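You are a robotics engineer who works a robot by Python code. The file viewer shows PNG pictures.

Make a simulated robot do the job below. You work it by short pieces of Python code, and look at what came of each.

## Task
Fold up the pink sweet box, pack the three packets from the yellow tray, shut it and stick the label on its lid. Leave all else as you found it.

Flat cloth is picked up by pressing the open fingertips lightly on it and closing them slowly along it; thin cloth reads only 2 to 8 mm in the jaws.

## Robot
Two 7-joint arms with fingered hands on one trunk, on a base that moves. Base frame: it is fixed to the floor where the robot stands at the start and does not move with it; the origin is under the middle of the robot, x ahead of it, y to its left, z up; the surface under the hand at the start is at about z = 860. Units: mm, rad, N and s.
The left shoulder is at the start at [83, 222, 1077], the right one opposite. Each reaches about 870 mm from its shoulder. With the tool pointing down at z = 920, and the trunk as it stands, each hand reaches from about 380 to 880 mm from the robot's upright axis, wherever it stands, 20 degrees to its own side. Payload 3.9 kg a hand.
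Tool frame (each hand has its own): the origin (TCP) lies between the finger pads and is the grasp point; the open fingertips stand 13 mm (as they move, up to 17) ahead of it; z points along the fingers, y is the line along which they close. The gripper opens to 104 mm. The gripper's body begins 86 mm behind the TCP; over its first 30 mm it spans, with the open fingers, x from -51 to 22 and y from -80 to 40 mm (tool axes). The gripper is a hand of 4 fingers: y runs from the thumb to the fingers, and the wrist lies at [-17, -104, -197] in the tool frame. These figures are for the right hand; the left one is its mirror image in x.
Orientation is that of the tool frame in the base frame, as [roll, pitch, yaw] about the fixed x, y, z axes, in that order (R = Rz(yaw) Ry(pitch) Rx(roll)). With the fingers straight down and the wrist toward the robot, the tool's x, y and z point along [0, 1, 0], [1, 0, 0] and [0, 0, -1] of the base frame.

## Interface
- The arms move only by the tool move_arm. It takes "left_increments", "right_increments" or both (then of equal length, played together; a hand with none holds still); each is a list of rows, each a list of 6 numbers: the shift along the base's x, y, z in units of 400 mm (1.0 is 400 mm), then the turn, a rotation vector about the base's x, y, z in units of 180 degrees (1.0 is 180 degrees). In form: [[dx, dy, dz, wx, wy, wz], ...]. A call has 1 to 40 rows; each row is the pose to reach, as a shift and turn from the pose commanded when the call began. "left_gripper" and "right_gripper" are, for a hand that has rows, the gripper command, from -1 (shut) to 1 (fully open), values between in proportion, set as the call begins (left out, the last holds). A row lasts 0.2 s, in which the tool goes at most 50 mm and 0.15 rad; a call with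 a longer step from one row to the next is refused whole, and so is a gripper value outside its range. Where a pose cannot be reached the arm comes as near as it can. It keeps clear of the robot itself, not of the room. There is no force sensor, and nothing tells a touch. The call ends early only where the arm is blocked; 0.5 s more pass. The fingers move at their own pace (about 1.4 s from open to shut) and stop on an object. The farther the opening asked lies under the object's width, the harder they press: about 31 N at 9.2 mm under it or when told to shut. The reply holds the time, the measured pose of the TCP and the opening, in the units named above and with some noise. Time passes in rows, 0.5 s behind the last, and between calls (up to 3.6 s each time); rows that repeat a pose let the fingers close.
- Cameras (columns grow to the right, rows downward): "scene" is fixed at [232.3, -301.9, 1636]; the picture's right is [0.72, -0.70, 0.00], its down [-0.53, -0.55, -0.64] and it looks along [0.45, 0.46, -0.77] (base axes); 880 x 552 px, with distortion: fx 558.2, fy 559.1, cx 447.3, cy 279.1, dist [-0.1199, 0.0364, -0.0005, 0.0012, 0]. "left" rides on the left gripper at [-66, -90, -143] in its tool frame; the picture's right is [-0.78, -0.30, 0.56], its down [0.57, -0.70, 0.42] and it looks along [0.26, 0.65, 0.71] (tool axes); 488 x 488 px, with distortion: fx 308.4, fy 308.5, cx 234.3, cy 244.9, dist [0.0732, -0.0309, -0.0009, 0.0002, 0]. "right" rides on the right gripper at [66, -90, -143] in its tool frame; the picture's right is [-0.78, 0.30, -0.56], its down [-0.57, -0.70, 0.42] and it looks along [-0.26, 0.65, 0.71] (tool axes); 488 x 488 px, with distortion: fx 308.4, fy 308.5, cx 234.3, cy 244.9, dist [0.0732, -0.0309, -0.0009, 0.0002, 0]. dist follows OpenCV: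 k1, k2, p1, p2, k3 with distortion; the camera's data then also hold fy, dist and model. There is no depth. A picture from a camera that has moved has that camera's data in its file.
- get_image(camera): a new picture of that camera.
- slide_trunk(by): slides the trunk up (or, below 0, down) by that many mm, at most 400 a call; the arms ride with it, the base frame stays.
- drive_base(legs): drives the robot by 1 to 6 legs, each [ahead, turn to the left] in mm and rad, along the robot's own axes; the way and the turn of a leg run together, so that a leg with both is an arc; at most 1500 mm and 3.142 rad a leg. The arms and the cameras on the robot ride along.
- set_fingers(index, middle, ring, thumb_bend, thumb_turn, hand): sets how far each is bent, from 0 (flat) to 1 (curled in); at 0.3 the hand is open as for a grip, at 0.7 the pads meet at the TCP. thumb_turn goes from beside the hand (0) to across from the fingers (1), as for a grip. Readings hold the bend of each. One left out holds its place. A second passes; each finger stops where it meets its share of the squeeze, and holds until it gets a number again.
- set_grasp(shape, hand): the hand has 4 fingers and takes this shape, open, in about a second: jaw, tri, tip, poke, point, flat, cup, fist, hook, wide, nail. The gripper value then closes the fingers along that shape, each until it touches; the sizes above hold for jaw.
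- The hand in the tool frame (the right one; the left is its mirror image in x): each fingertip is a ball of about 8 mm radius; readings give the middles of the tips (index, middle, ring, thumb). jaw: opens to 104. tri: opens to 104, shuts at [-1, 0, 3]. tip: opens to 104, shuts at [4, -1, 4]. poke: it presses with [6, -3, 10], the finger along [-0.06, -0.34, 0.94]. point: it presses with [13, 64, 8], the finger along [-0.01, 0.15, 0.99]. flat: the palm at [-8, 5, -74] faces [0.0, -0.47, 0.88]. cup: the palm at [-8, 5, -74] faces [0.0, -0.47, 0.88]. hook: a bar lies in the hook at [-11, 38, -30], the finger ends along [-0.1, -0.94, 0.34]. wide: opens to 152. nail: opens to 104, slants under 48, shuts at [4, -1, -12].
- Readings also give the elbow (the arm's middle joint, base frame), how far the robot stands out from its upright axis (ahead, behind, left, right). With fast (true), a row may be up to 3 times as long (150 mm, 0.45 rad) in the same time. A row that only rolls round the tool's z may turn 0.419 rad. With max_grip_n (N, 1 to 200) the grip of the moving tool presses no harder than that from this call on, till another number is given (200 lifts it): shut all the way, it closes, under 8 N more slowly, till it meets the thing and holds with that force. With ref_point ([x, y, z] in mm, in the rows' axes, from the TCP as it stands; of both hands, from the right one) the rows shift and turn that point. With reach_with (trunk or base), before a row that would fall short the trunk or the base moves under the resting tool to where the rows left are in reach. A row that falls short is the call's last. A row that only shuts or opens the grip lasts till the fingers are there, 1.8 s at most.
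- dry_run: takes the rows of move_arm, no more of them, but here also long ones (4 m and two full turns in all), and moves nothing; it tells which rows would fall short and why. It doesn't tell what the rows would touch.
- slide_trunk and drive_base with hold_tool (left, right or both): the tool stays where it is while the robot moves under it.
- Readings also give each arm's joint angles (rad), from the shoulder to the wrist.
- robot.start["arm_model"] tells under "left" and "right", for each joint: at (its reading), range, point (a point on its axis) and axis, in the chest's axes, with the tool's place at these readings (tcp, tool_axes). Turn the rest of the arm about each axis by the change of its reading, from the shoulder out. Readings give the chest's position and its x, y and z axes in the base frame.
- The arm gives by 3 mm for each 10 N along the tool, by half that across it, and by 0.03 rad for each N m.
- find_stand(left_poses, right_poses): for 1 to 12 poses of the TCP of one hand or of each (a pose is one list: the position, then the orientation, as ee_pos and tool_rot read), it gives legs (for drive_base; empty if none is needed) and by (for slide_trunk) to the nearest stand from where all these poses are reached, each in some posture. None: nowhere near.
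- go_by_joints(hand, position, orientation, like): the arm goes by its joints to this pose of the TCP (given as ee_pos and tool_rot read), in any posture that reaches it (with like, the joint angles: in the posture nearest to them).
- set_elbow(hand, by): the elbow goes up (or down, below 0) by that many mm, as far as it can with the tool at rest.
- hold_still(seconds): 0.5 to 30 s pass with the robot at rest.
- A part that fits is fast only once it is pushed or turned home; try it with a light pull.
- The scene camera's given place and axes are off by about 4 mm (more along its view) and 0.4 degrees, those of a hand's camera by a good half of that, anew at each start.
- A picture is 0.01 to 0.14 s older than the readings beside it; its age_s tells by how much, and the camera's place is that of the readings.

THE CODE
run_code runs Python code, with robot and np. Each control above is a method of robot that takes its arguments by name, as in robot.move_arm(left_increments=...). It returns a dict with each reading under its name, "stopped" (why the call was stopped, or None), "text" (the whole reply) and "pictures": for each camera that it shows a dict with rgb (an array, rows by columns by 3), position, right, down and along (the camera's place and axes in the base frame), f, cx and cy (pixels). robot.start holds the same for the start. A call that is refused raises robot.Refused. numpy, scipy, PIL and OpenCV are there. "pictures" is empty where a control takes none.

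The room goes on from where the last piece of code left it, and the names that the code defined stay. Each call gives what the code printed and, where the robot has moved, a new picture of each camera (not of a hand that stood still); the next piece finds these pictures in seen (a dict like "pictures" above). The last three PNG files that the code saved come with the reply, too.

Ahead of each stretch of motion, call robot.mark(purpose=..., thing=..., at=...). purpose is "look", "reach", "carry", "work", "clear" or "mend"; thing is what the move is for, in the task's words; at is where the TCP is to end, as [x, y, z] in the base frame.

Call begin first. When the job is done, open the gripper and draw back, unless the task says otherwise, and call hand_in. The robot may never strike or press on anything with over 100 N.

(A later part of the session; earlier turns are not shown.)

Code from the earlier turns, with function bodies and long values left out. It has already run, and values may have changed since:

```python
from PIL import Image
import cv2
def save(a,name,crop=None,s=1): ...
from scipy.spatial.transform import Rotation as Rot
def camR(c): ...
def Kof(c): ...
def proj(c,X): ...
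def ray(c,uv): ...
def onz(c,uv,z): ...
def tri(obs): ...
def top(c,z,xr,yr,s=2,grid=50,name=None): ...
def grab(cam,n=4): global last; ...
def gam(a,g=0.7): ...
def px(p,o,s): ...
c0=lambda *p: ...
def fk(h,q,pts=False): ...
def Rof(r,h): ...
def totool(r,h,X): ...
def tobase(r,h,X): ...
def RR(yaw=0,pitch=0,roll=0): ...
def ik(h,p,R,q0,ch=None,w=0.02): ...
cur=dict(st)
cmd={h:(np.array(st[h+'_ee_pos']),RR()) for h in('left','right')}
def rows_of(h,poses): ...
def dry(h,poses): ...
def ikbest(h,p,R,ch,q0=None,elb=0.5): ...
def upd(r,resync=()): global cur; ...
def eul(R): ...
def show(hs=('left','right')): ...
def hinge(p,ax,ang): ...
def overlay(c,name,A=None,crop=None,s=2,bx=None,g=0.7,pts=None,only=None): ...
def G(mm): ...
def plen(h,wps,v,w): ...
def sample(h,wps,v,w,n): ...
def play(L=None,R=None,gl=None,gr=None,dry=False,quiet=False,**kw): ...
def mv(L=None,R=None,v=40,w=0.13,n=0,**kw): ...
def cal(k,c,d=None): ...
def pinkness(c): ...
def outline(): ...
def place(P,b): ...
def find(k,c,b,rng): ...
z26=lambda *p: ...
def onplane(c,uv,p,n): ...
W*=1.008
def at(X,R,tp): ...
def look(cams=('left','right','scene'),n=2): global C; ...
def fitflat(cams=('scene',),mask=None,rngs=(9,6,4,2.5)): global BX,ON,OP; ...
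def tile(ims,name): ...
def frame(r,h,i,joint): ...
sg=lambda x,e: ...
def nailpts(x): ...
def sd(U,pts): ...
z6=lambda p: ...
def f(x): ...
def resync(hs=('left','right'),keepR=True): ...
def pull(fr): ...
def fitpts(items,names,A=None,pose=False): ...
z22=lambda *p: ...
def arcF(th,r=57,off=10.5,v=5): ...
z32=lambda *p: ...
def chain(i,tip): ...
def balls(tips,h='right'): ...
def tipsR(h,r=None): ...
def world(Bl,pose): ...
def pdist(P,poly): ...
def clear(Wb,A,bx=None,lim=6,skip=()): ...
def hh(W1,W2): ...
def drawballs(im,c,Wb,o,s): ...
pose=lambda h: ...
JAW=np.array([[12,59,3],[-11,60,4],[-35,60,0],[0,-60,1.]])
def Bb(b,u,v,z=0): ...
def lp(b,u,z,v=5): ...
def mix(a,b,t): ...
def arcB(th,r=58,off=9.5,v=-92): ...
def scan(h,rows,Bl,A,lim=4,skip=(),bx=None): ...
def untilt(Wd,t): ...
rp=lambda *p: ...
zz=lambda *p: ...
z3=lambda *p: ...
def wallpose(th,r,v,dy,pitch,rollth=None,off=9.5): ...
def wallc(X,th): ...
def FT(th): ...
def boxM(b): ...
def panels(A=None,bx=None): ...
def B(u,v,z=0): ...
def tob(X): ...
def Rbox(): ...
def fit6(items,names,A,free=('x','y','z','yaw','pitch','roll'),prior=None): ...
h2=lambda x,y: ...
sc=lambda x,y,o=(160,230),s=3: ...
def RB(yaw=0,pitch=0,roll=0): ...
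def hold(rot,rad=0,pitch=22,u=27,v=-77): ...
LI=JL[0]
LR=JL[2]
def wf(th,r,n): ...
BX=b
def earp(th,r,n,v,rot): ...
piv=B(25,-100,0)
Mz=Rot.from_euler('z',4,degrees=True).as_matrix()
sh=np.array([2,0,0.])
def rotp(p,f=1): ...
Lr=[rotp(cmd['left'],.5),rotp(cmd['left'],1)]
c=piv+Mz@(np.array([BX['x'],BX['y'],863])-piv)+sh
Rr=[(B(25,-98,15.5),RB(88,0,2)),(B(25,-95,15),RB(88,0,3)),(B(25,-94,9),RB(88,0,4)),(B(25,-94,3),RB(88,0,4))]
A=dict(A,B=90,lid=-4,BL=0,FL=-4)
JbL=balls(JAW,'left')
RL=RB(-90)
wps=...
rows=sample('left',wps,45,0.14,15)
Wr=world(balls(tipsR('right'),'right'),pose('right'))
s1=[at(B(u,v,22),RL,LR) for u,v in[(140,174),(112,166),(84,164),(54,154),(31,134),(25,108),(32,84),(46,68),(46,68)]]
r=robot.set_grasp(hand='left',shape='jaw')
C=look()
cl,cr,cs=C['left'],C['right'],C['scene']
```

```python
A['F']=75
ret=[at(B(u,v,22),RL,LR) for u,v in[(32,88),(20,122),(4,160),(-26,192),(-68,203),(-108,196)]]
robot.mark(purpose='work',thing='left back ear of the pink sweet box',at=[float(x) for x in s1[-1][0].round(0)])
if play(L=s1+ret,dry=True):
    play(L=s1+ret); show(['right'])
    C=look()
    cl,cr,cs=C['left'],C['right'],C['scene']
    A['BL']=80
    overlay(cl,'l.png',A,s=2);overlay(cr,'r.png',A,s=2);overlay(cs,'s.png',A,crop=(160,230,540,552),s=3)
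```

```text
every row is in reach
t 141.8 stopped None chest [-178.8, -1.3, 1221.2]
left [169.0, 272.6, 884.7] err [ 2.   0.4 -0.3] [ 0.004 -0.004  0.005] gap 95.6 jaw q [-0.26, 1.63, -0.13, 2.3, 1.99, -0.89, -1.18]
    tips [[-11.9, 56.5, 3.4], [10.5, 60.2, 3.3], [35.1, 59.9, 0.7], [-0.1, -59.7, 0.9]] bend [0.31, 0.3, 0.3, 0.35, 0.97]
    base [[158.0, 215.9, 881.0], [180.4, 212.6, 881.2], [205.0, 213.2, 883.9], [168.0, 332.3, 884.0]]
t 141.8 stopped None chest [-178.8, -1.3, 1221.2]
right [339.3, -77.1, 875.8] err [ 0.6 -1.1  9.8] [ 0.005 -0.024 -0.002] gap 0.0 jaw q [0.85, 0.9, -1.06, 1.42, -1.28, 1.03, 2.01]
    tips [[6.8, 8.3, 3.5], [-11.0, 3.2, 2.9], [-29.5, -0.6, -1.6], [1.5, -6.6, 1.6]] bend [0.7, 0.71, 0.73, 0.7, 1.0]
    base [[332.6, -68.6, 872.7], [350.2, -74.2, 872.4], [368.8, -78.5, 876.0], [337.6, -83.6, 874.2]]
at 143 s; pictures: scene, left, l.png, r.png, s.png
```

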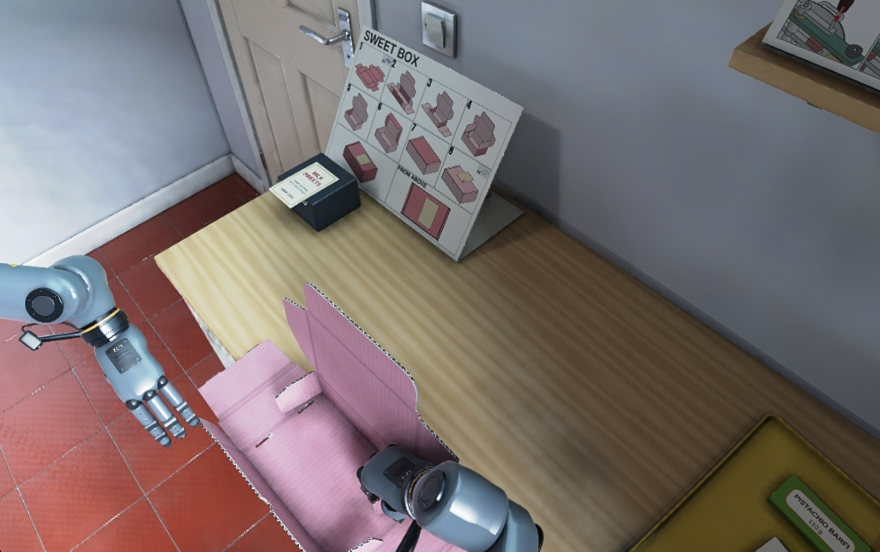

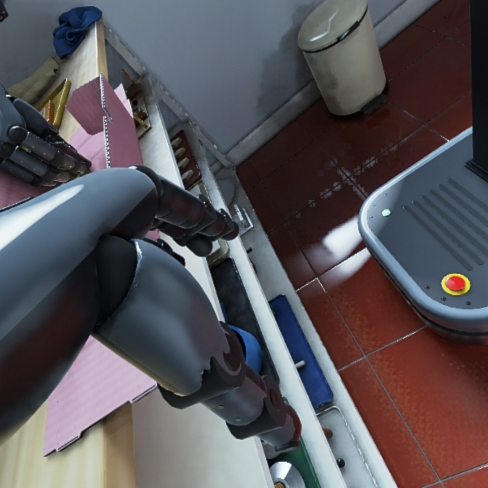

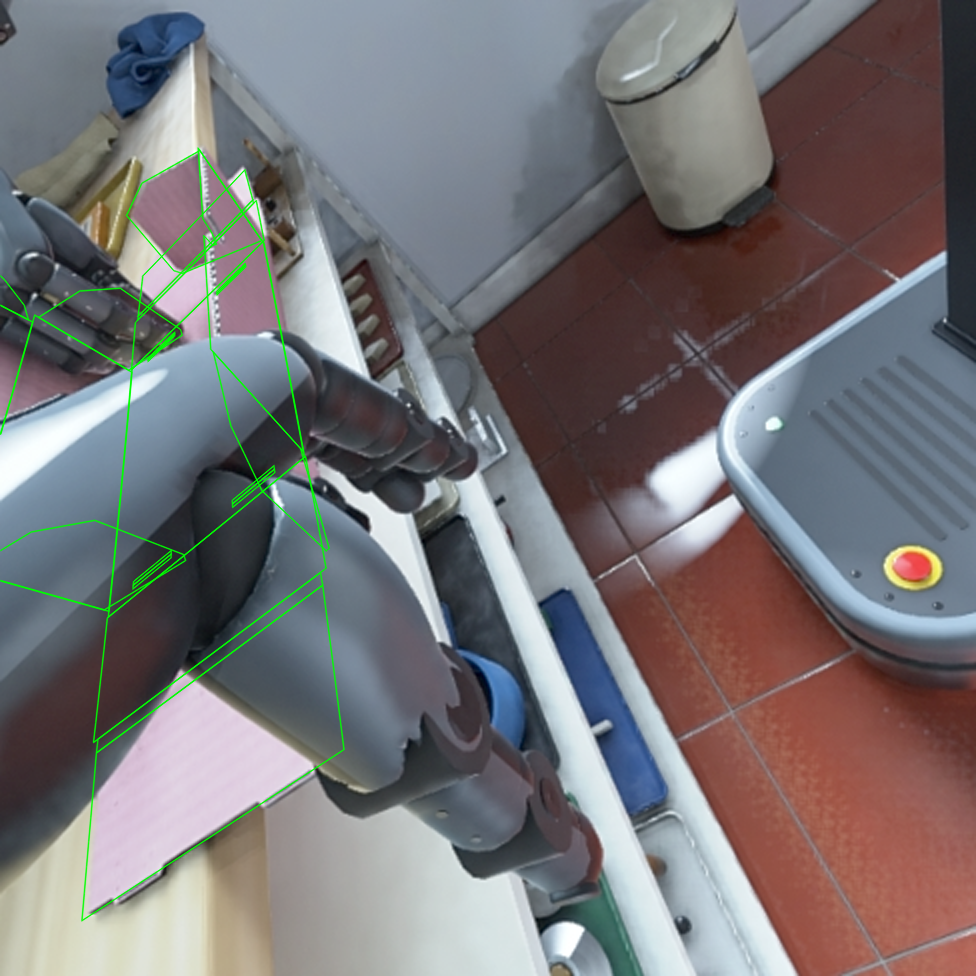

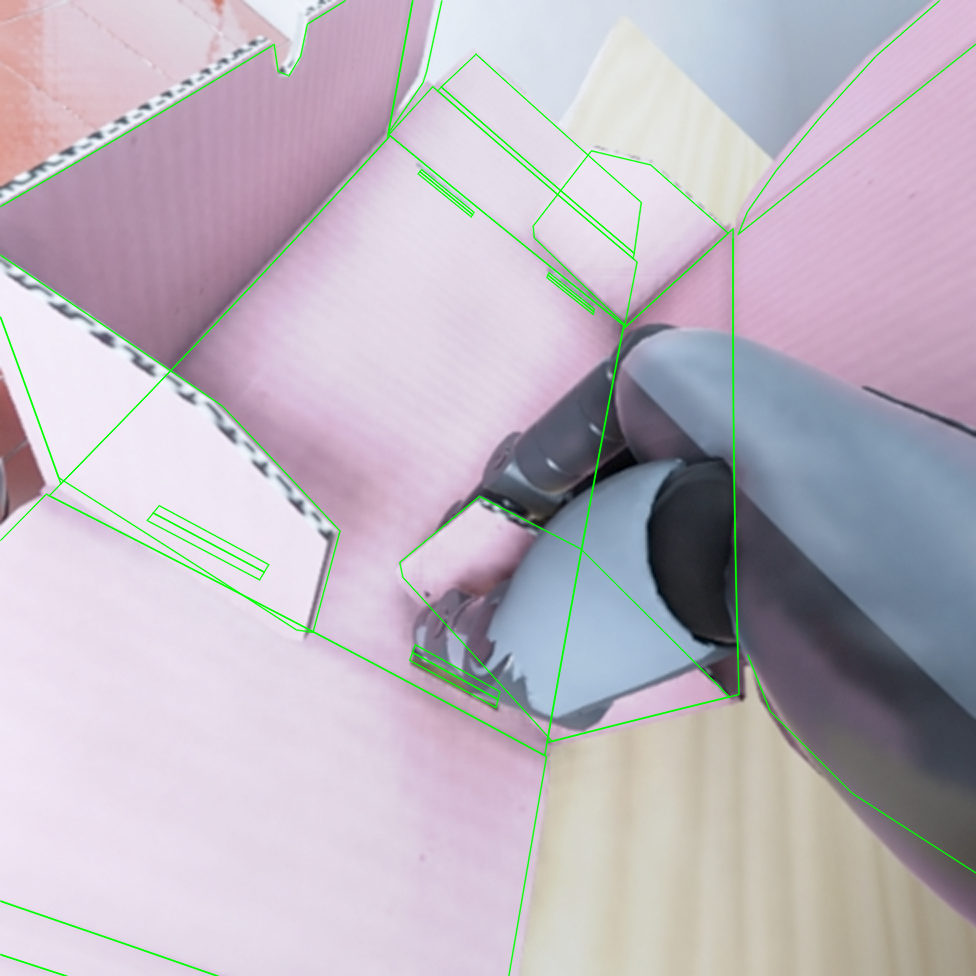

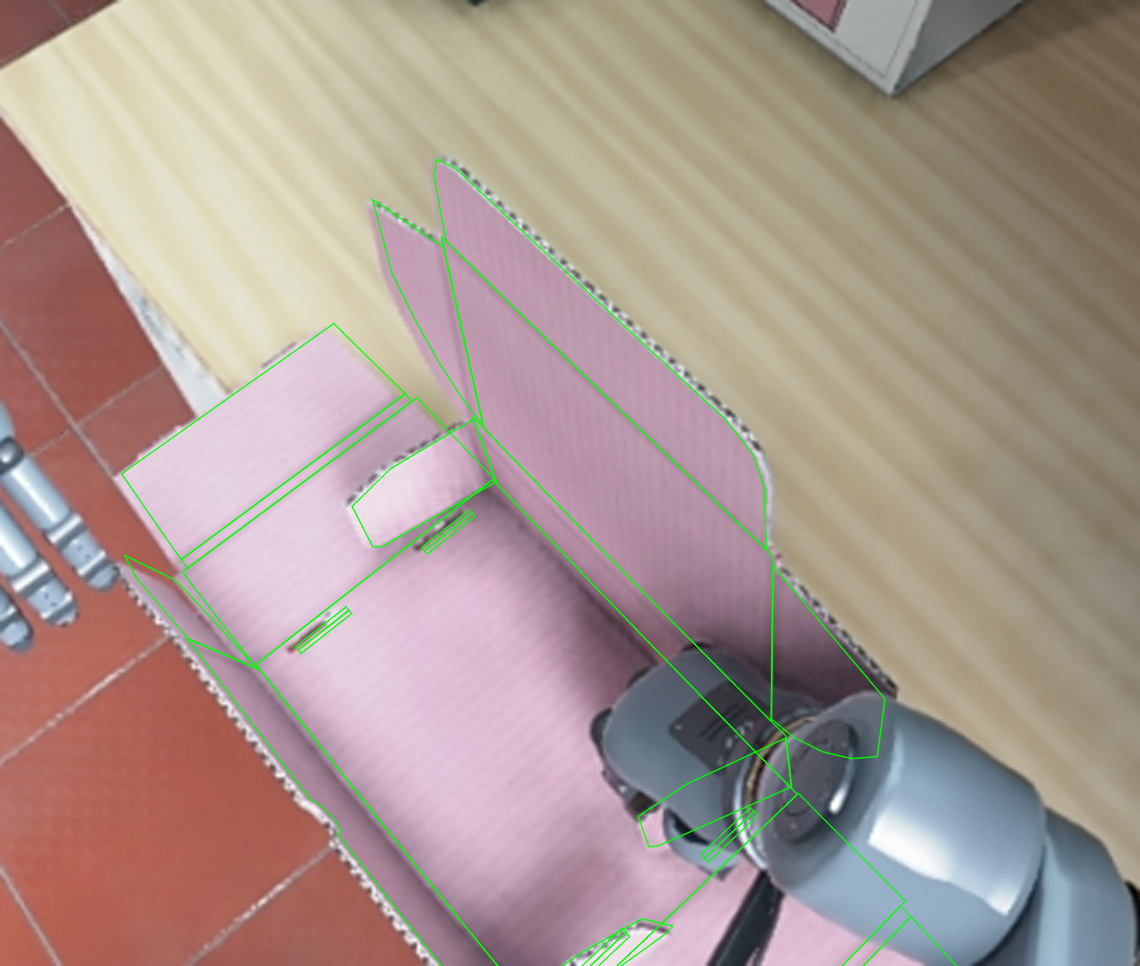

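```python
BX.update(x=311.3,y=18.0,yaw=0.8);RL=RB(-90)
s2=[at(B(u,v,z),RL,LI) for u,v,z in[(-150,171,20),(-117,166,20),(-82,164,20),(-52,154,19),(-33,132,18),(-31,105,17),(-39,82,17),(-52,67,17),(-52,67,17),(-41,82,28),(-34,98,56),(-38,122,84)]]
ex=[at(B(u,v,z),RB(-90,p),LI) for u,v,z,p in[(-48,150,90,6),(-58,178,88,13)]]
for p in s2+ex: 
    c=clear(world(JbL,p),dict(A,FL=80),lim=5,skip=('FL',))
    if c: print(tob(p[0]),c)
robot.mark(purpose='work',thing='left front ear of the pink sweet box',at=[float(x) for x in s2[8][0].round(0)])
if play(L=s2+ex,dry=True):
    play(L=s2+ex); show(['right'])
    C=look()
    cl,cr,cs=C['left'],C['right'],C['scene']
    A['FL']=78
    overlay(cl,'l.png',A,s=2);overlay(cr,'r.png',A,s=2);overlay(cs,'s.png',A,crop=(160,230,540,552),s=3)
```

```text
[[-21. 191.  21.]] {'BL': ('ring2', -2.5)}
[[-19. 164.  20.]] {'BL': ('ring1', 2.5)}
every row is in reach
t 146.7 stopped None chest [-178.8, -1.0, 1221.1]
left [263.0, 253.0, 939.1] err [ 1.  -0.5 -1.6] [-0.001 -0.007  0.002] gap 95.6 jaw q [0.12, 1.31, -0.2, 2.0, 2.1, -1.21, -1.2]
    tips [[-12.2, 57.7, 3.9], [10.8, 59.6, 3.9], [35.1, 59.9, 0.7], [-0.1, -59.7, 0.9]] bend [0.31, 0.3, 0.3, 0.35, 0.97]
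    base [[251.7, 195.7, 948.2], [274.7, 194.2, 948.8], [298.9, 195.1, 952.2], [262.1, 310.9, 924.8]]
t 146.7 stopped None chest [-178.8, -1.0, 1221.1]
right [339.4, -76.7, 875.8] err [ 0.7 -0.7  9.8] [ 0.007 -0.022 -0.002] gap 0.0 jaw q [0.85, 0.9, -1.06, 1.42, -1.28, 1.03, 2.01]
    tips [[6.8, 8.3, 3.5], [-11.0, 3.2, 2.9], [-29.5, -0.6, -1.6], [1.5, -6.6, 1.6]] bend [0.7, 0.71, 0.73, 0.7, 1.0]
    base [[332.7, -68.2, 872.7], [350.3, -73.8, 872.4], [368.9, -78.1, 876.0], [337.7, -83.2, 874.2]]
at 148 s; pictures: scene, left, l.png, r.png, s.png
```

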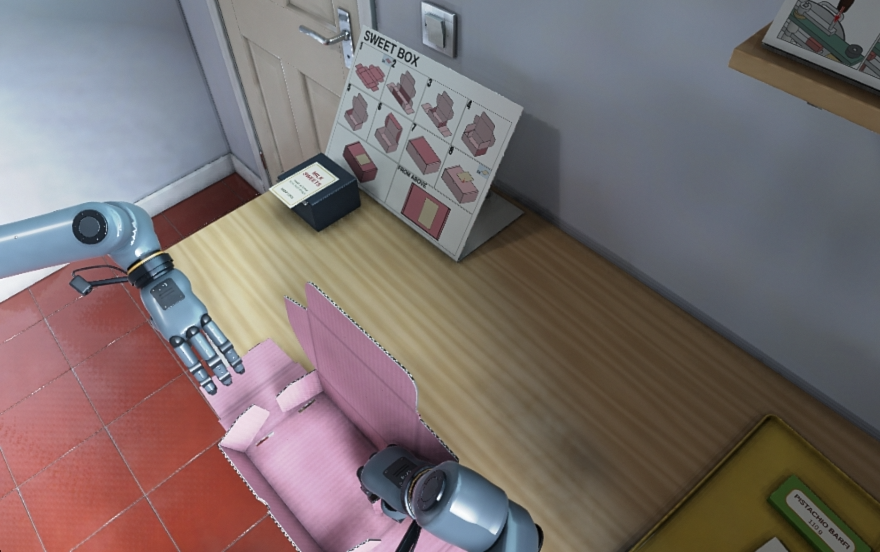

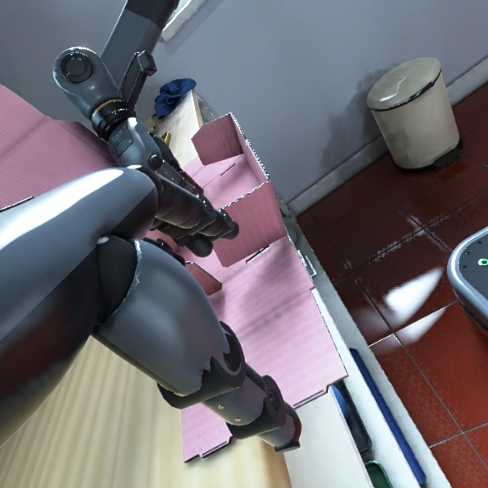

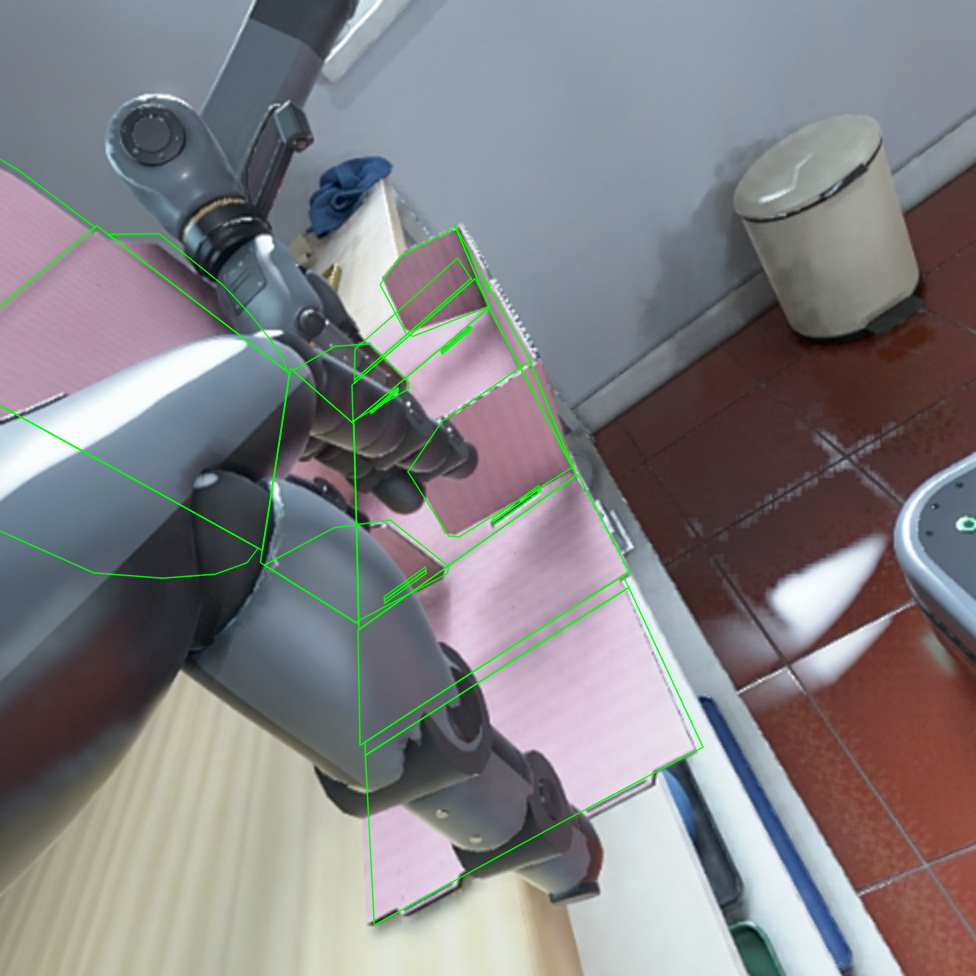

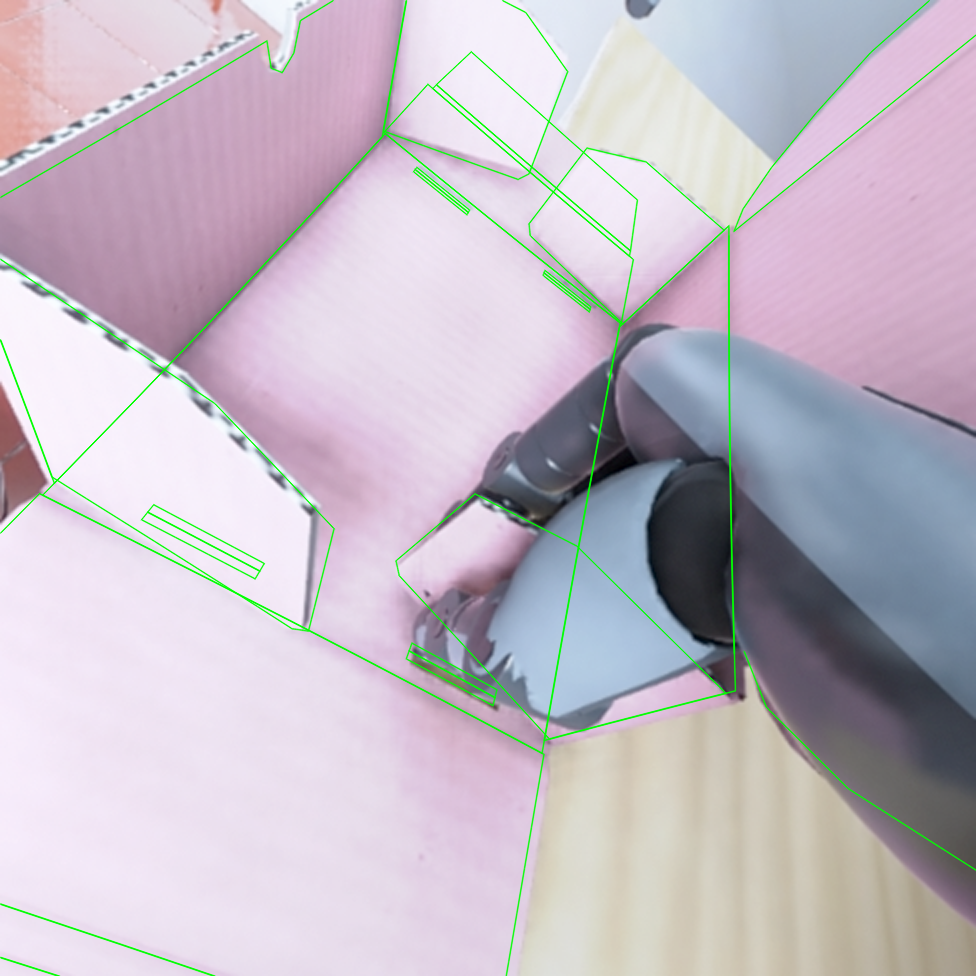

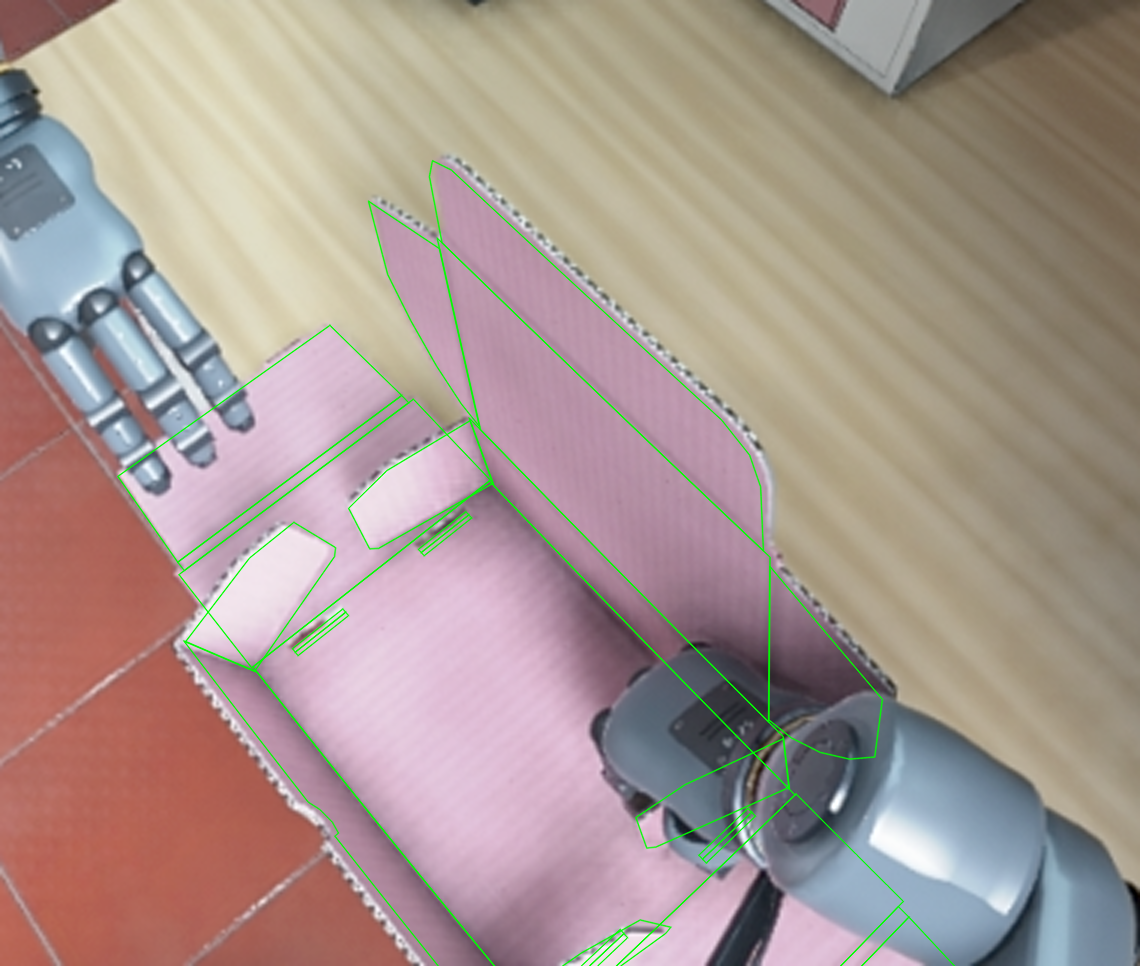

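```python
from scipy.optimize import minimize
BX.update(x=312.0,y=18.0,yaw=0.6);A.update(F=72,FL=78,BL=80)
def tipsgap(g):
    gs=[0,40,72,104];fy=np.interp(g,gs,[7.5,28.5,44.5,59.5]);fz=np.interp(g,gs,[4,5,6.5,3.5]);ty=np.interp(g,gs,[-8.5,-29.5,-45,-60]);tz=np.interp(g,gs,[3,3,3,1])
    return np.array([[np.interp(g,[0,104],[7,12]),fy,fz],[-11,fy,fz],[np.interp(g,[0,104],[-30,-35]),fy,fz-4],[0,ty,tz]])
_bc={}
def Jg(g,h='right'):
    k=(round(g),h)
    if k not in _bc: _bc[k]=balls(tipsgap(g),h)
    return _bc[k]
def hand2d(w,z,pitch,g):
    "TCP at (w outward, z); heading inward"
    S,N=Jg(g);m=np.array([n[:3] in('ind','mid','thu','pal','rin') for n in N]);S=S[m];N=N[m];p=np.radians(pitch)
    fw=S[:,1]*np.cos(p)+S[:,2]*np.sin(p);up=S[:,1]*np.sin(p)-S[:,2]*np.cos(p)
    return np.c_[w-fw,z+up,S[:,3]],N
def poly2(th):
    a=np.cumsum(np.radians(th));L=np.array([69,6.5,68.]);return np.r_[[[0,0]],np.cumsum(np.c_[L*np.cos(a),L*np.sin(a)],0)]
def gaps(th,H):
    P=poly2(th);o=[]
    for i in range(3):
        d=P[i+1]-P[i];t=np.clip((H[:,:2]-P[i])@d/(d@d),0,1);o.append(np.linalg.norm(H[:,:2]-P[i]-t[:,None]*d,axis=1)-H[:,2]-1)
    return np.min(o,0),P
def sim2(path,th=(0,0,0),sub=8,verbose=True):
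    th=np.array(th,float);out=[];k=1.26*np.pi/180 # Nmm/deg -> energy
    for a,b in zip(path[:-1],path[1:]):
        for t in np.linspace(0,1,sub+1)[1:]:
            H,N=hand2d(*(np.array(a)*(1-t)+np.array(b)*t))
            def E(x):
                g,P=gaps(x,H);return .5*k*(x@x)+.5*3*(np.minimum(g,0)**2).sum()+.5*5*max(0,x[0]-91.6)**2+.5*10*min(0,P[3,1])**2*(x[0]>45)+.5*10*min(0,-P[3,0]-5.8)**2*(x.sum()>230)
            th=minimize(E,th,method='L-BFGS-B',bounds=[(max(0,v-6),v+9) for v in th]).x
        g,P=gaps(th,H);c={}
        for i in np.where(g<0)[0]: c[str(N[i])]=round(c.get(str(N[i]),0)-3*g[i],1)
        out.append((th.copy(),H))
        if verbose: print(np.round(b).astype(int).tolist(),th.round(0),'tip',P[3].round(0),{k_:float(v) for k_,v in c.items()})
    return out
def byF(w,z,p,g):
    T=tipsgap(g)[1];r=np.radians(p);return (w+T[1]*np.cos(r)+T[2]*np.sin(r),z-(T[1]*np.sin(r)-T[2]*np.cos(r)),p,g)
def byT(w,z,p,g):
    T=tipsgap(g)[3];r=np.radians(p);return (w+T[1]*np.cos(r)+T[2]*np.sin(r),z-(T[1]*np.sin(r)-T[2]*np.cos(r)),p,g)
def draw2(out,name='sim.png',s=2):
    ims=[]
    for th,H in out:
        im=np.full((400,520,3),255,np.uint8);f=lambda p:(int(round((p[0]+90)*s)),int(round((170-p[1])*s)))
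        cv2.line(im,f((-90,0)),f((0,0)),(0,0,0),2);cv2.line(im,f((-4,2)),f((-4,73)),(0,160,0),2)
        for h in H: cv2.circle(im,f(h),int(h[2]*s),(90,90,200),1)
        P=poly2(th)
        for i in range(3): cv2.line(im,f(P[i]),f(P[i+1]),(220,0,90),3)
        ims.append(cv2.resize(im,None,fx=.6,fy=.6,interpolation=cv2.INTER_AREA))
    while len(ims)%5: ims.append(ims[0]*0+255)
    Image.fromarray(np.vstack([np.hstack(ims[i:i+5]) for i in range(0,len(ims),5)])).save(name)
path=[byF(150,-22,48,104),byF(128,-20,48,104),byF(118,10,48,92),byF(104,40,50,80),byF(84,66,52,68),byF(62,86,54,56),byF(40,98,55,52),byF(18,102,55,52),byF(0,102,55,52),byT(16,42,55,52),byT(10,42,52,52),byT(9,44,44,52),byT(9,45,36,52),byT(9,45,28,52),byT(9,45,20,52),byT(9,44,12,52),byT(9,42,5,52),byT(9,36,0,52),byT(9,30,0,40),byT(9,26,0,20),byT(9,26,0,8)]
out=sim2(path);draw2(out)
```

```text
[170, -62, 48, 104] [4. 2. 2.] tip [143.  13.] {'middle1': 0.0}
[157, -27, 48, 92] [13.  7.  6.] tip [134.  49.] {'middle1': 0.1}
[139, 7, 50, 80] [24. 11. 10.] tip [117.  79.] {'middle2': 0.3}
[115, 36, 52, 68] [35. 17. 15.] tip [ 87. 107.] {'middle2': 0.4}
[88, 60, 54, 56] [47. 20. 17.] tip [ 57. 124.] {'indexT': 0.2, 'middle2': 0.2, 'middleT': 0.2}
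[64, 73, 55, 52] [57. 26. 22.] tip [ 22. 130.] {'indexT': 0.4, 'middleT': 0.4}
[42, 77, 55, 52] [52. 42. 38.] tip [ -3. 112.] {'indexT': 0.5, 'middleT': 0.5}
[24, 77, 55, 52] [56. 46. 42.] tip [-18. 104.] {'indexT': 0.5, 'middleT': 0.5, 'thumbT': 0.2}
[-2, 73, 55, 52] [81. 41. 36.] tip [-55. 100.] {'indexT': 0.6, 'middleT': 0.6, 'thumbT': 0.7}
[-9, 72, 52, 52] [89. 38. 34.] tip [-66.  97.] {'indexT': 0.6, 'middleT': 0.6, 'thumbT': 0.9}
[-14, 71, 44, 52] [90. 42. 37.] tip [-71.  87.] {'indexT': 0.6, 'middleT': 0.6, 'thumbT': 1.0}
[-18, 68, 36, 52] [90. 46. 42.] tip [-72.  76.] {'indexT': 0.6, 'middleT': 0.6, 'thumbT': 1.2}
[-21, 64, 28, 52] [90. 51. 47.] tip [-72.  64.] {'indexT': 0.6, 'middleT': 0.6, 'thumbT': 1.3}
[-23, 60, 20, 52] [90. 55. 51.] tip [-70.  53.] {'indexT': 0.6, 'middleT': 0.6, 'thumbT': 1.5}
[-25, 54, 12, 52] [89. 60. 56.] tip [-66.  43.] {'indexT': 0.6, 'middleT': 0.6, 'thumbT': 1.7}
[-26, 48, 5, 52] [89. 64. 61.] tip [-62.  34.] {'indexT': 0.6, 'middleT': 0.6, 'thumbT': 1.9}
[-26, 39, 0, 52] [89. 68. 65.] tip [-55.  26.] {'indexT': 0.6, 'middleT': 0.6, 'thumbT': 2.3}
[-20, 33, 0, 40] [89. 73. 71.] tip [-46.  17.] {'indexT': 0.7, 'middleT': 0.7, 'thumbT': 3.3}
[-10, 29, 0, 20] [87. 83. 81.] tip [-25.   6.] {'indexT': 1.0, 'middleT': 1.0, 'thumbT': 5.2}
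[-4, 29, 0, 8] [86. 89. 89.] tip [-9.  2.] {'indexT': 1.2, 'middleT': 1.2, 'thumbT': 6.2}
at 148 s; pictures: sim.png
```

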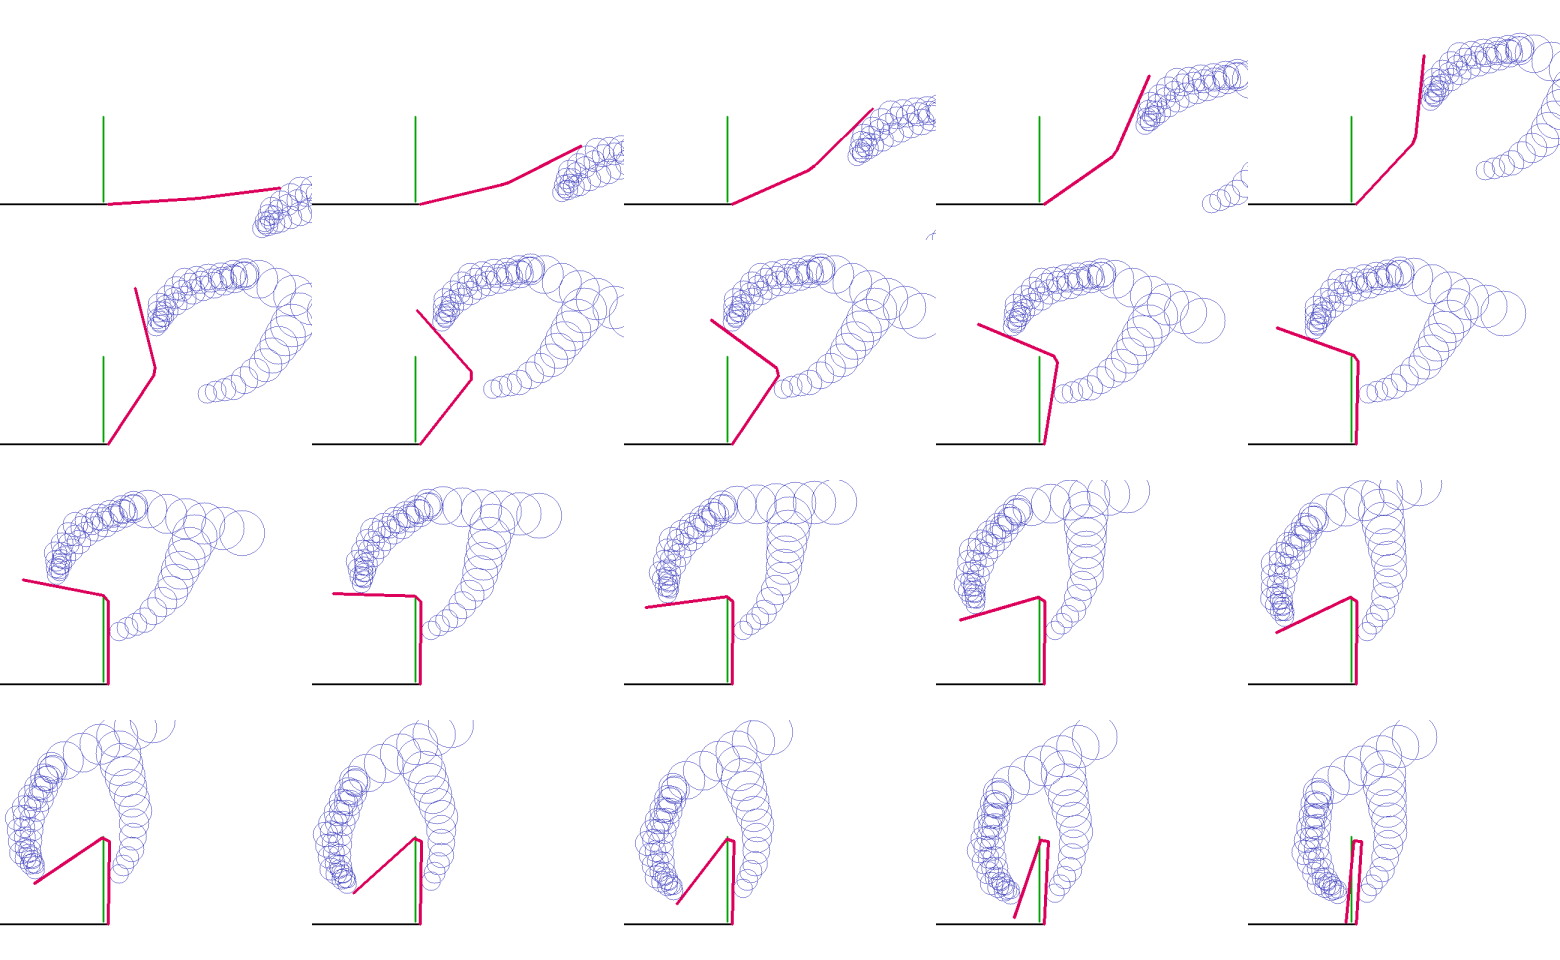

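```python
g=46
pathA=[byF(160,-24,55,g),byF(127,-27,56,g),byF(121,-2,56,g),byF(108,26,56,g),byF(90,50,56,g),byF(68,70,57,g),byF(46,84,58,g),byF(26,92,59,g),byF(8,94,59,g),byT(22,42,58,g),byT(11,43,55,g)]
pathB=[byT(9,45,48,g),byT(8.5,47,40,g),byT(8.5,48,32,g),byT(8.5,49,24,g),byT(8.5,49,16,g),byT(8.5,48,8,g),byT(8.5,44,2,g)]
pathC=[byT(8.5,38,0,32),byT(8.5,30,0,18),byT(8,28,0,8)]
out=sim2(pathA+pathB+pathC);draw2(out)
def side(h,pt,u,dy=0):
    w,z,p,g=pt;s=1 if h=='left' else -1
    return (B(u,s*(W+w),z),RB(-s*(90-dy),p))
print(onz(cs,[155,258],860.5))
us=[-58,-58,-58,-56,-48,-32,-16,-5,0,2,2];dys=[12,12,12,12,10,7,4,2,0,0,0]
rowsA=[side('left',p,u,d) for p,u,d in zip(pathA,us,dys)];rowsB=[side('left',p,2) for p in pathB]
pre=sample('left',[at(B(-66,235,72),RB(-86,28),LI),side('left',byF(172,20,46,g),-60,10),rowsA[0]],40,0.135,7)
Wr=world(balls(tipsR('right'),'right'),pose('right'))
for i,p in enumerate(pre+rowsA+rowsB):
    Wd=world(Jg(g if i>3 else 80,'left'),p);print(i,tob(tipsgap(g)[[0,2,3]]*[-1,1,1]@p[1].T+p[0]).round(0).tolist(),clear(Wd,A,lim=10,skip=('L1','L2','L3') if i>len(pre) else ()),hh(Wd,Wr)[2])
rr=[cmd['left']]+pre+rowsA[1:]+rowsB
print([round(Rot.from_matrix(a_[1]@b_[1].T).magnitude(),2) for a_,b_ in zip(rr,rr[1:])],[round(float(np.linalg.norm(a_[0]-b_[0]))) for a_,b_ in zip(rr,rr[1:])])
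play(L=rr[1:],dry=True)
```

```text
[149, -50, 56, 46] [6. 3. 3.] tip [142.  21.] {'middle1': 0.1}
[143, -25, 56, 46] [12.  7.  6.] tip [135.  45.] {'middle1': 0.1}
[130, 3, 56, 46] [20. 11. 10.] tip [121.  72.] {'middle1': 0.2}
[112, 27, 56, 46] [32. 14. 12.] tip [99. 99.] {'middle2': 0.4}
[90, 46, 57, 46] [43. 19. 16.] tip [ 66. 120.] {'middle2': 0.5}
[67, 60, 58, 46] [59. 17. 13.] tip [ 37. 134.] {'indexT': 0.4, 'middleT': 0.4}
[47, 68, 59, 46] [70. 22. 17.] tip [  2. 136.] {'indexT': 0.6, 'middleT': 0.6}
[29, 70, 59, 46] [79. 27. 20.] tip [-29. 129.] {'indexT': 0.7, 'middleT': 0.7}
[7, 71, 58, 46] [74. 44. 39.] tip [-46.  99.] {'indexT': 0.7, 'middleT': 0.7, 'thumbT': 0.6}
[-5, 71, 55, 46] [88. 39. 33.] tip [-64.  98.] {'indexT': 0.7, 'middleT': 0.7, 'thumbT': 0.8}
[-10, 71, 48, 46] [90. 41. 35.] tip [-70.  90.] {'indexT': 0.6, 'middleT': 0.6, 'thumbT': 0.9}
[-14, 70, 40, 46] [91. 44. 39.] tip [-73.  80.] {'indexT': 0.7, 'middleT': 0.7, 'thumbT': 1.0}
[-17, 68, 32, 46] [91. 49. 44.] tip [-74.  69.] {'indexT': 0.7, 'middleT': 0.7, 'thumbT': 1.2}
[-20, 65, 24, 46] [91. 53. 48.] tip [-72.  59.] {'indexT': 0.7, 'middleT': 0.7, 'thumbT': 1.3}
[-22, 61, 16, 46] [90. 57. 53.] tip [-70.  49.] {'indexT': 0.7, 'middleT': 0.7, 'thumbT': 1.5}
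[-23, 55, 8, 46] [90. 62. 58.] tip [-65.  38.] {'indexT': 0.7, 'middleT': 0.7, 'thumbT': 1.8}
[-24, 48, 2, 46] [90. 66. 62.] tip [-59.  29.] {'indexT': 0.7, 'middleT': 0.7, 'thumbT': 2.1}
[-17, 41, 0, 32] [89. 74. 71.] tip [-45.  16.] {'indexT': 0.9, 'middleT': 0.9, 'thumbT': 3.2}
[-9, 33, 0, 18] [88. 83. 81.] tip [-25.   5.] {'indexT': 1.1, 'middleT': 1.1, 'thumbT': 5.1}
[-5, 31, 0, 8] [89. 89. 89.] tip [-9.  1.] {'indexT': 1.3, 'middleT': 1.3, 'thumbT': 6.3}
[[313.45522666 595.21556168 860.5       ]]
0 [[-60.0, 226.0, 70.0], [-19.0, 228.0, 74.0], [-53.0, 287.0, 52.0]] {} 259.5
1 [[-63.0, 248.0, 61.0], [-22.0, 252.0, 65.0], [-58.0, 307.0, 36.0]] {} 285.0
2 [[-65.0, 263.0, 50.0], [-24.0, 269.0, 54.0], [-60.0, 320.0, 19.0]] {} 303.4
3 [[-65.0, 272.0, 38.0], [-24.0, 280.0, 42.0], [-62.0, 325.0, 1.0]] {} 314.5
4 [[-65.0, 282.0, 26.0], [-24.0, 291.0, 29.0], [-63.0, 331.0, -16.0]] {} 334.7
5 [[-64.0, 282.0, 5.0], [-24.0, 292.0, 7.0], [-63.0, 326.0, -42.0]] {} 337.6
6 [[-62.0, 274.0, -24.0], [-22.0, 286.0, -22.0], [-61.0, 314.0, -75.0]] {} 334.7
7 [[-62.0, 274.0, -24.0], [-22.0, 286.0, -22.0], [-61.0, 314.0, -75.0]] {} 334.7
8 [[-62.0, 241.0, -27.0], [-23.0, 253.0, -25.0], [-61.0, 280.0, -79.0]] {} 303.9
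9 [[-62.0, 235.0, -2.0], [-23.0, 247.0, 0.0], [-61.0, 274.0, -54.0]] {} 295.1
10 [[-60.0, 222.0, 26.0], [-21.0, 234.0, 28.0], [-59.0, 261.0, -26.0]] {} 280.5
11 [[-53.0, 204.0, 50.0], [-13.0, 215.0, 52.0], [-51.0, 243.0, -2.0]] {} 260.3
12 [[-38.0, 182.0, 70.0], [2.0, 191.0, 72.0], [-34.0, 220.0, 18.0]] {} 235.9
13 [[-24.0, 161.0, 84.0], [17.0, 167.0, 86.0], [-17.0, 197.0, 31.0]] {} 211.6
14 [[-14.0, 141.0, 92.0], [28.0, 146.0, 94.0], [-6.0, 176.0, 38.0]] {} 190.3
15 [[-9.0, 123.0, 94.0], [32.0, 127.0, 96.0], [0.0, 158.0, 40.0]] {} 171.7
16 [[-7.0, 102.0, 95.0], [34.0, 105.0, 97.0], [2.0, 137.0, 42.0]] {'BL': ('thumbT', 4.6)} 149.8
17 [[-7.0, 88.0, 94.0], [34.0, 91.0, 96.0], [2.0, 126.0, 43.0]] {'FL': ('thumbT', 7.4), 'BL': ('thumbT', -5.6)} 136.1
18 [[-7.0, 80.0, 91.0], [34.0, 83.0, 94.0], [2.0, 124.0, 45.0]] {'FL': ('thumbT', 8.1), 'BL': ('thumbT', -6.6)} 127.5
19 [[-7.0, 74.0, 86.0], [34.0, 76.0, 89.0], [2.0, 124.0, 47.0]] {'FL': ('thumbT', 8.8), 'BL': ('thumbT', -6.6)} 118.0
20 [[-7.0, 68.0, 80.0], [34.0, 71.0, 83.0], [2.0, 124.0, 48.0]] {'FL': ('thumbT', 9.1), 'BL': ('thumbT', -6.6)} 110.1
21 [[-7.0, 65.0, 73.0], [34.0, 66.0, 77.0], [2.0, 124.0, 49.0]] {'FL': ('thumbT', 9.4), 'BL': ('thumbT', -6.6)} 103.8
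22 [[-7.0, 62.0, 64.0], [34.0, 63.0, 68.0], [2.0, 124.0, 49.0]] {'FL': ('thumbT', 9.4), 'BL': ('thumbT', -6.6)} 98.9
23 [[-7.0, 60.0, 55.0], [34.0, 61.0, 59.0], [2.0, 124.0, 48.0]] {'FL': ('thumbT', 9.1), 'BL': ('thumbT', -6.6)} 92.4
24 [[-7.0, 60.0, 44.0], [34.0, 60.0, 48.0], [2.0, 124.0, 44.0]] {'FL': ('thumbT', 7.9), 'BL': ('thumbT', -6.6)} 87.7
[0.11, 0.11, 0.11, 0.11, 0.11, 0.11, 0.1, 0.02, 0.0, 0.0, 0.03, 0.06, 0.06, 0.04, 0.03, 0.02, 0.05, 0.12, 0.14, 0.14, 0.14, 0.14, 0.14, 0.1] [25, 25, 20, 17, 17, 24, 33, 34, 26, 31, 31, 34, 31, 24, 19, 22, 13, 5, 4, 4, 4, 5, 6, 7]
every row is in reach
at 150 s; pictures: scene, sim.png
```

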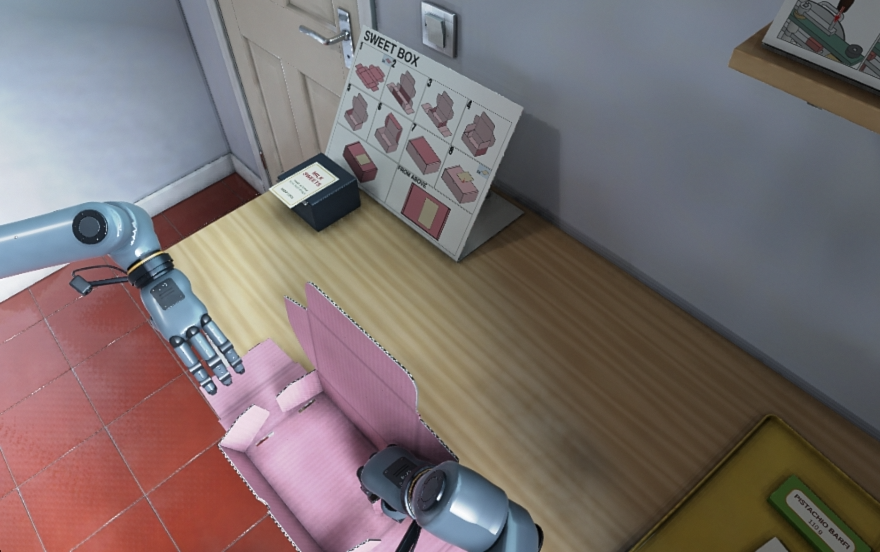

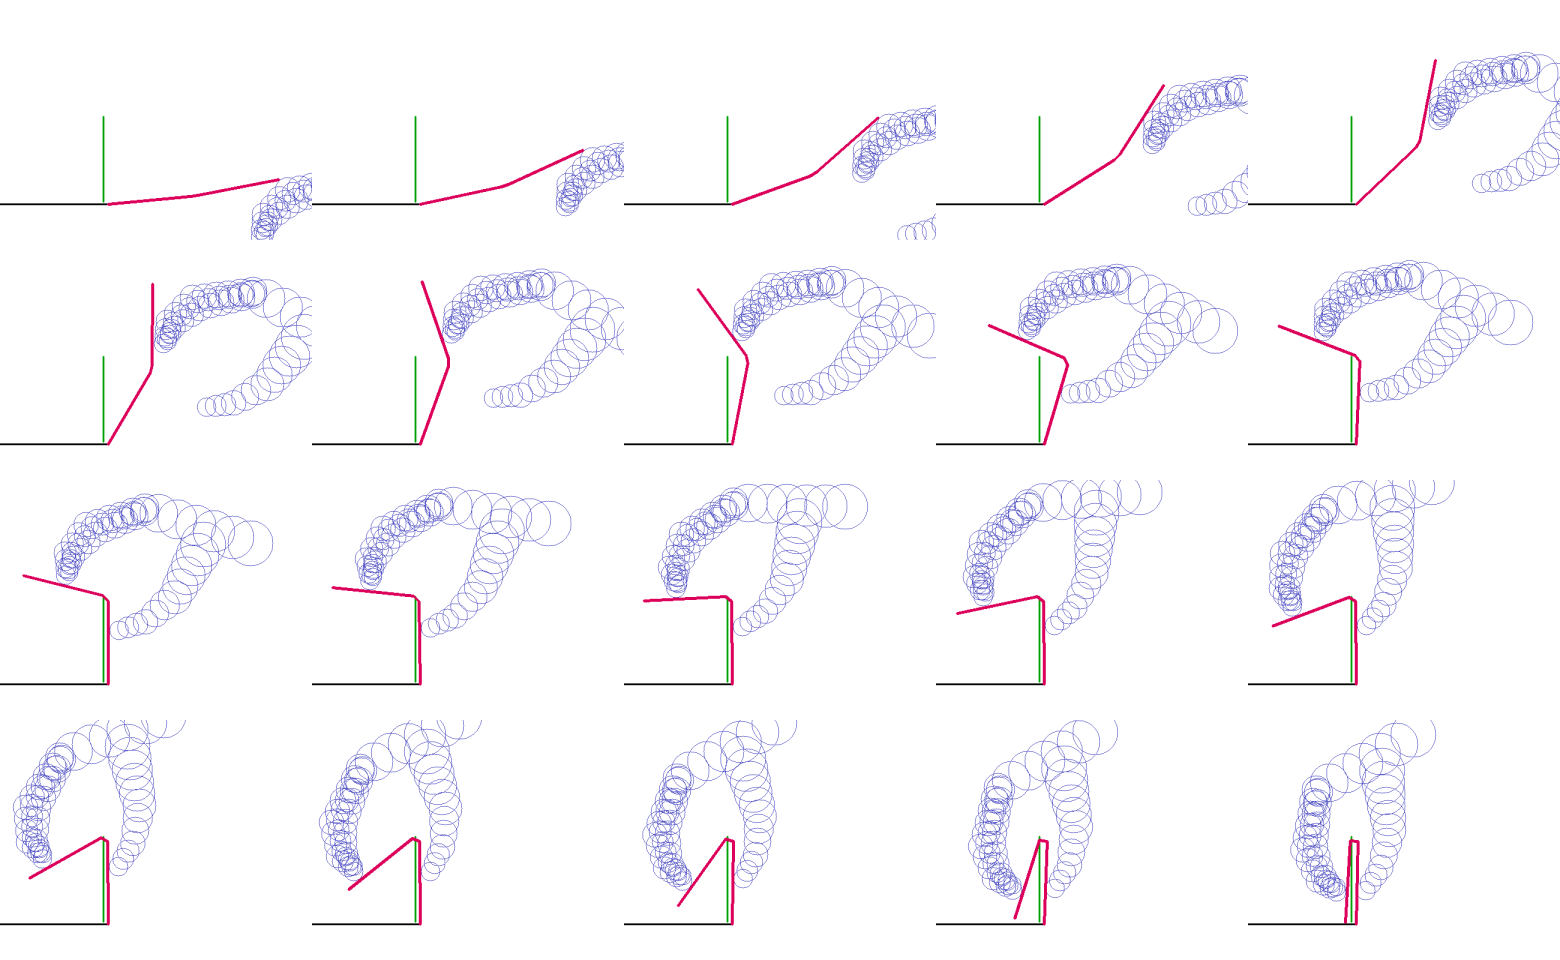

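```python
robot.mark(purpose='reach',thing='left side flap of the pink sweet box',at=[float(x) for x in pre[-1][0].round(0)])
play(L=pre,gl=46)
print(tob(tobase(cur,'left',cur['left_fingertips'])))
C=look()
cl,cr,cs=C['left'],C['right'],C['scene']
overlay(cl,'l.png',A,s=2);overlay(cs,'s.png',A,crop=(60,200,540,552),s=2.5)
```

```text
t 151.6 stopped None chest [-178.6, -1.1, 1221.2]
left [253.1, 314.6, 816.1] err [ 2.2 -0.6 -0.1] [-0.004 -0.002  0.004] gap 46.4 jaw q [0.06, 0.81, -0.07, 1.11, 2.45, -1.64, -1.87]
    tips [[-10.8, 30.7, 4.5], [11.3, 30.5, 3.4], [31.9, 31.1, 0.9], [0.3, -32.1, 3.2]] bend [0.53, 0.52, 0.52, 0.52, 1.0]
    base [[247.3, 291.5, 838.8], [268.6, 297.4, 839.2], [288.3, 303.7, 841.2], [249.9, 329.9, 787.9]]
[[-61.9 274.2 -24.2]
 [-40.5 279.9 -23.8]
 [-20.7 285.9 -21.8]
 [-58.8 312.6 -75.1]]
at 152 s; pictures: scene, left, l.png, s.png
```

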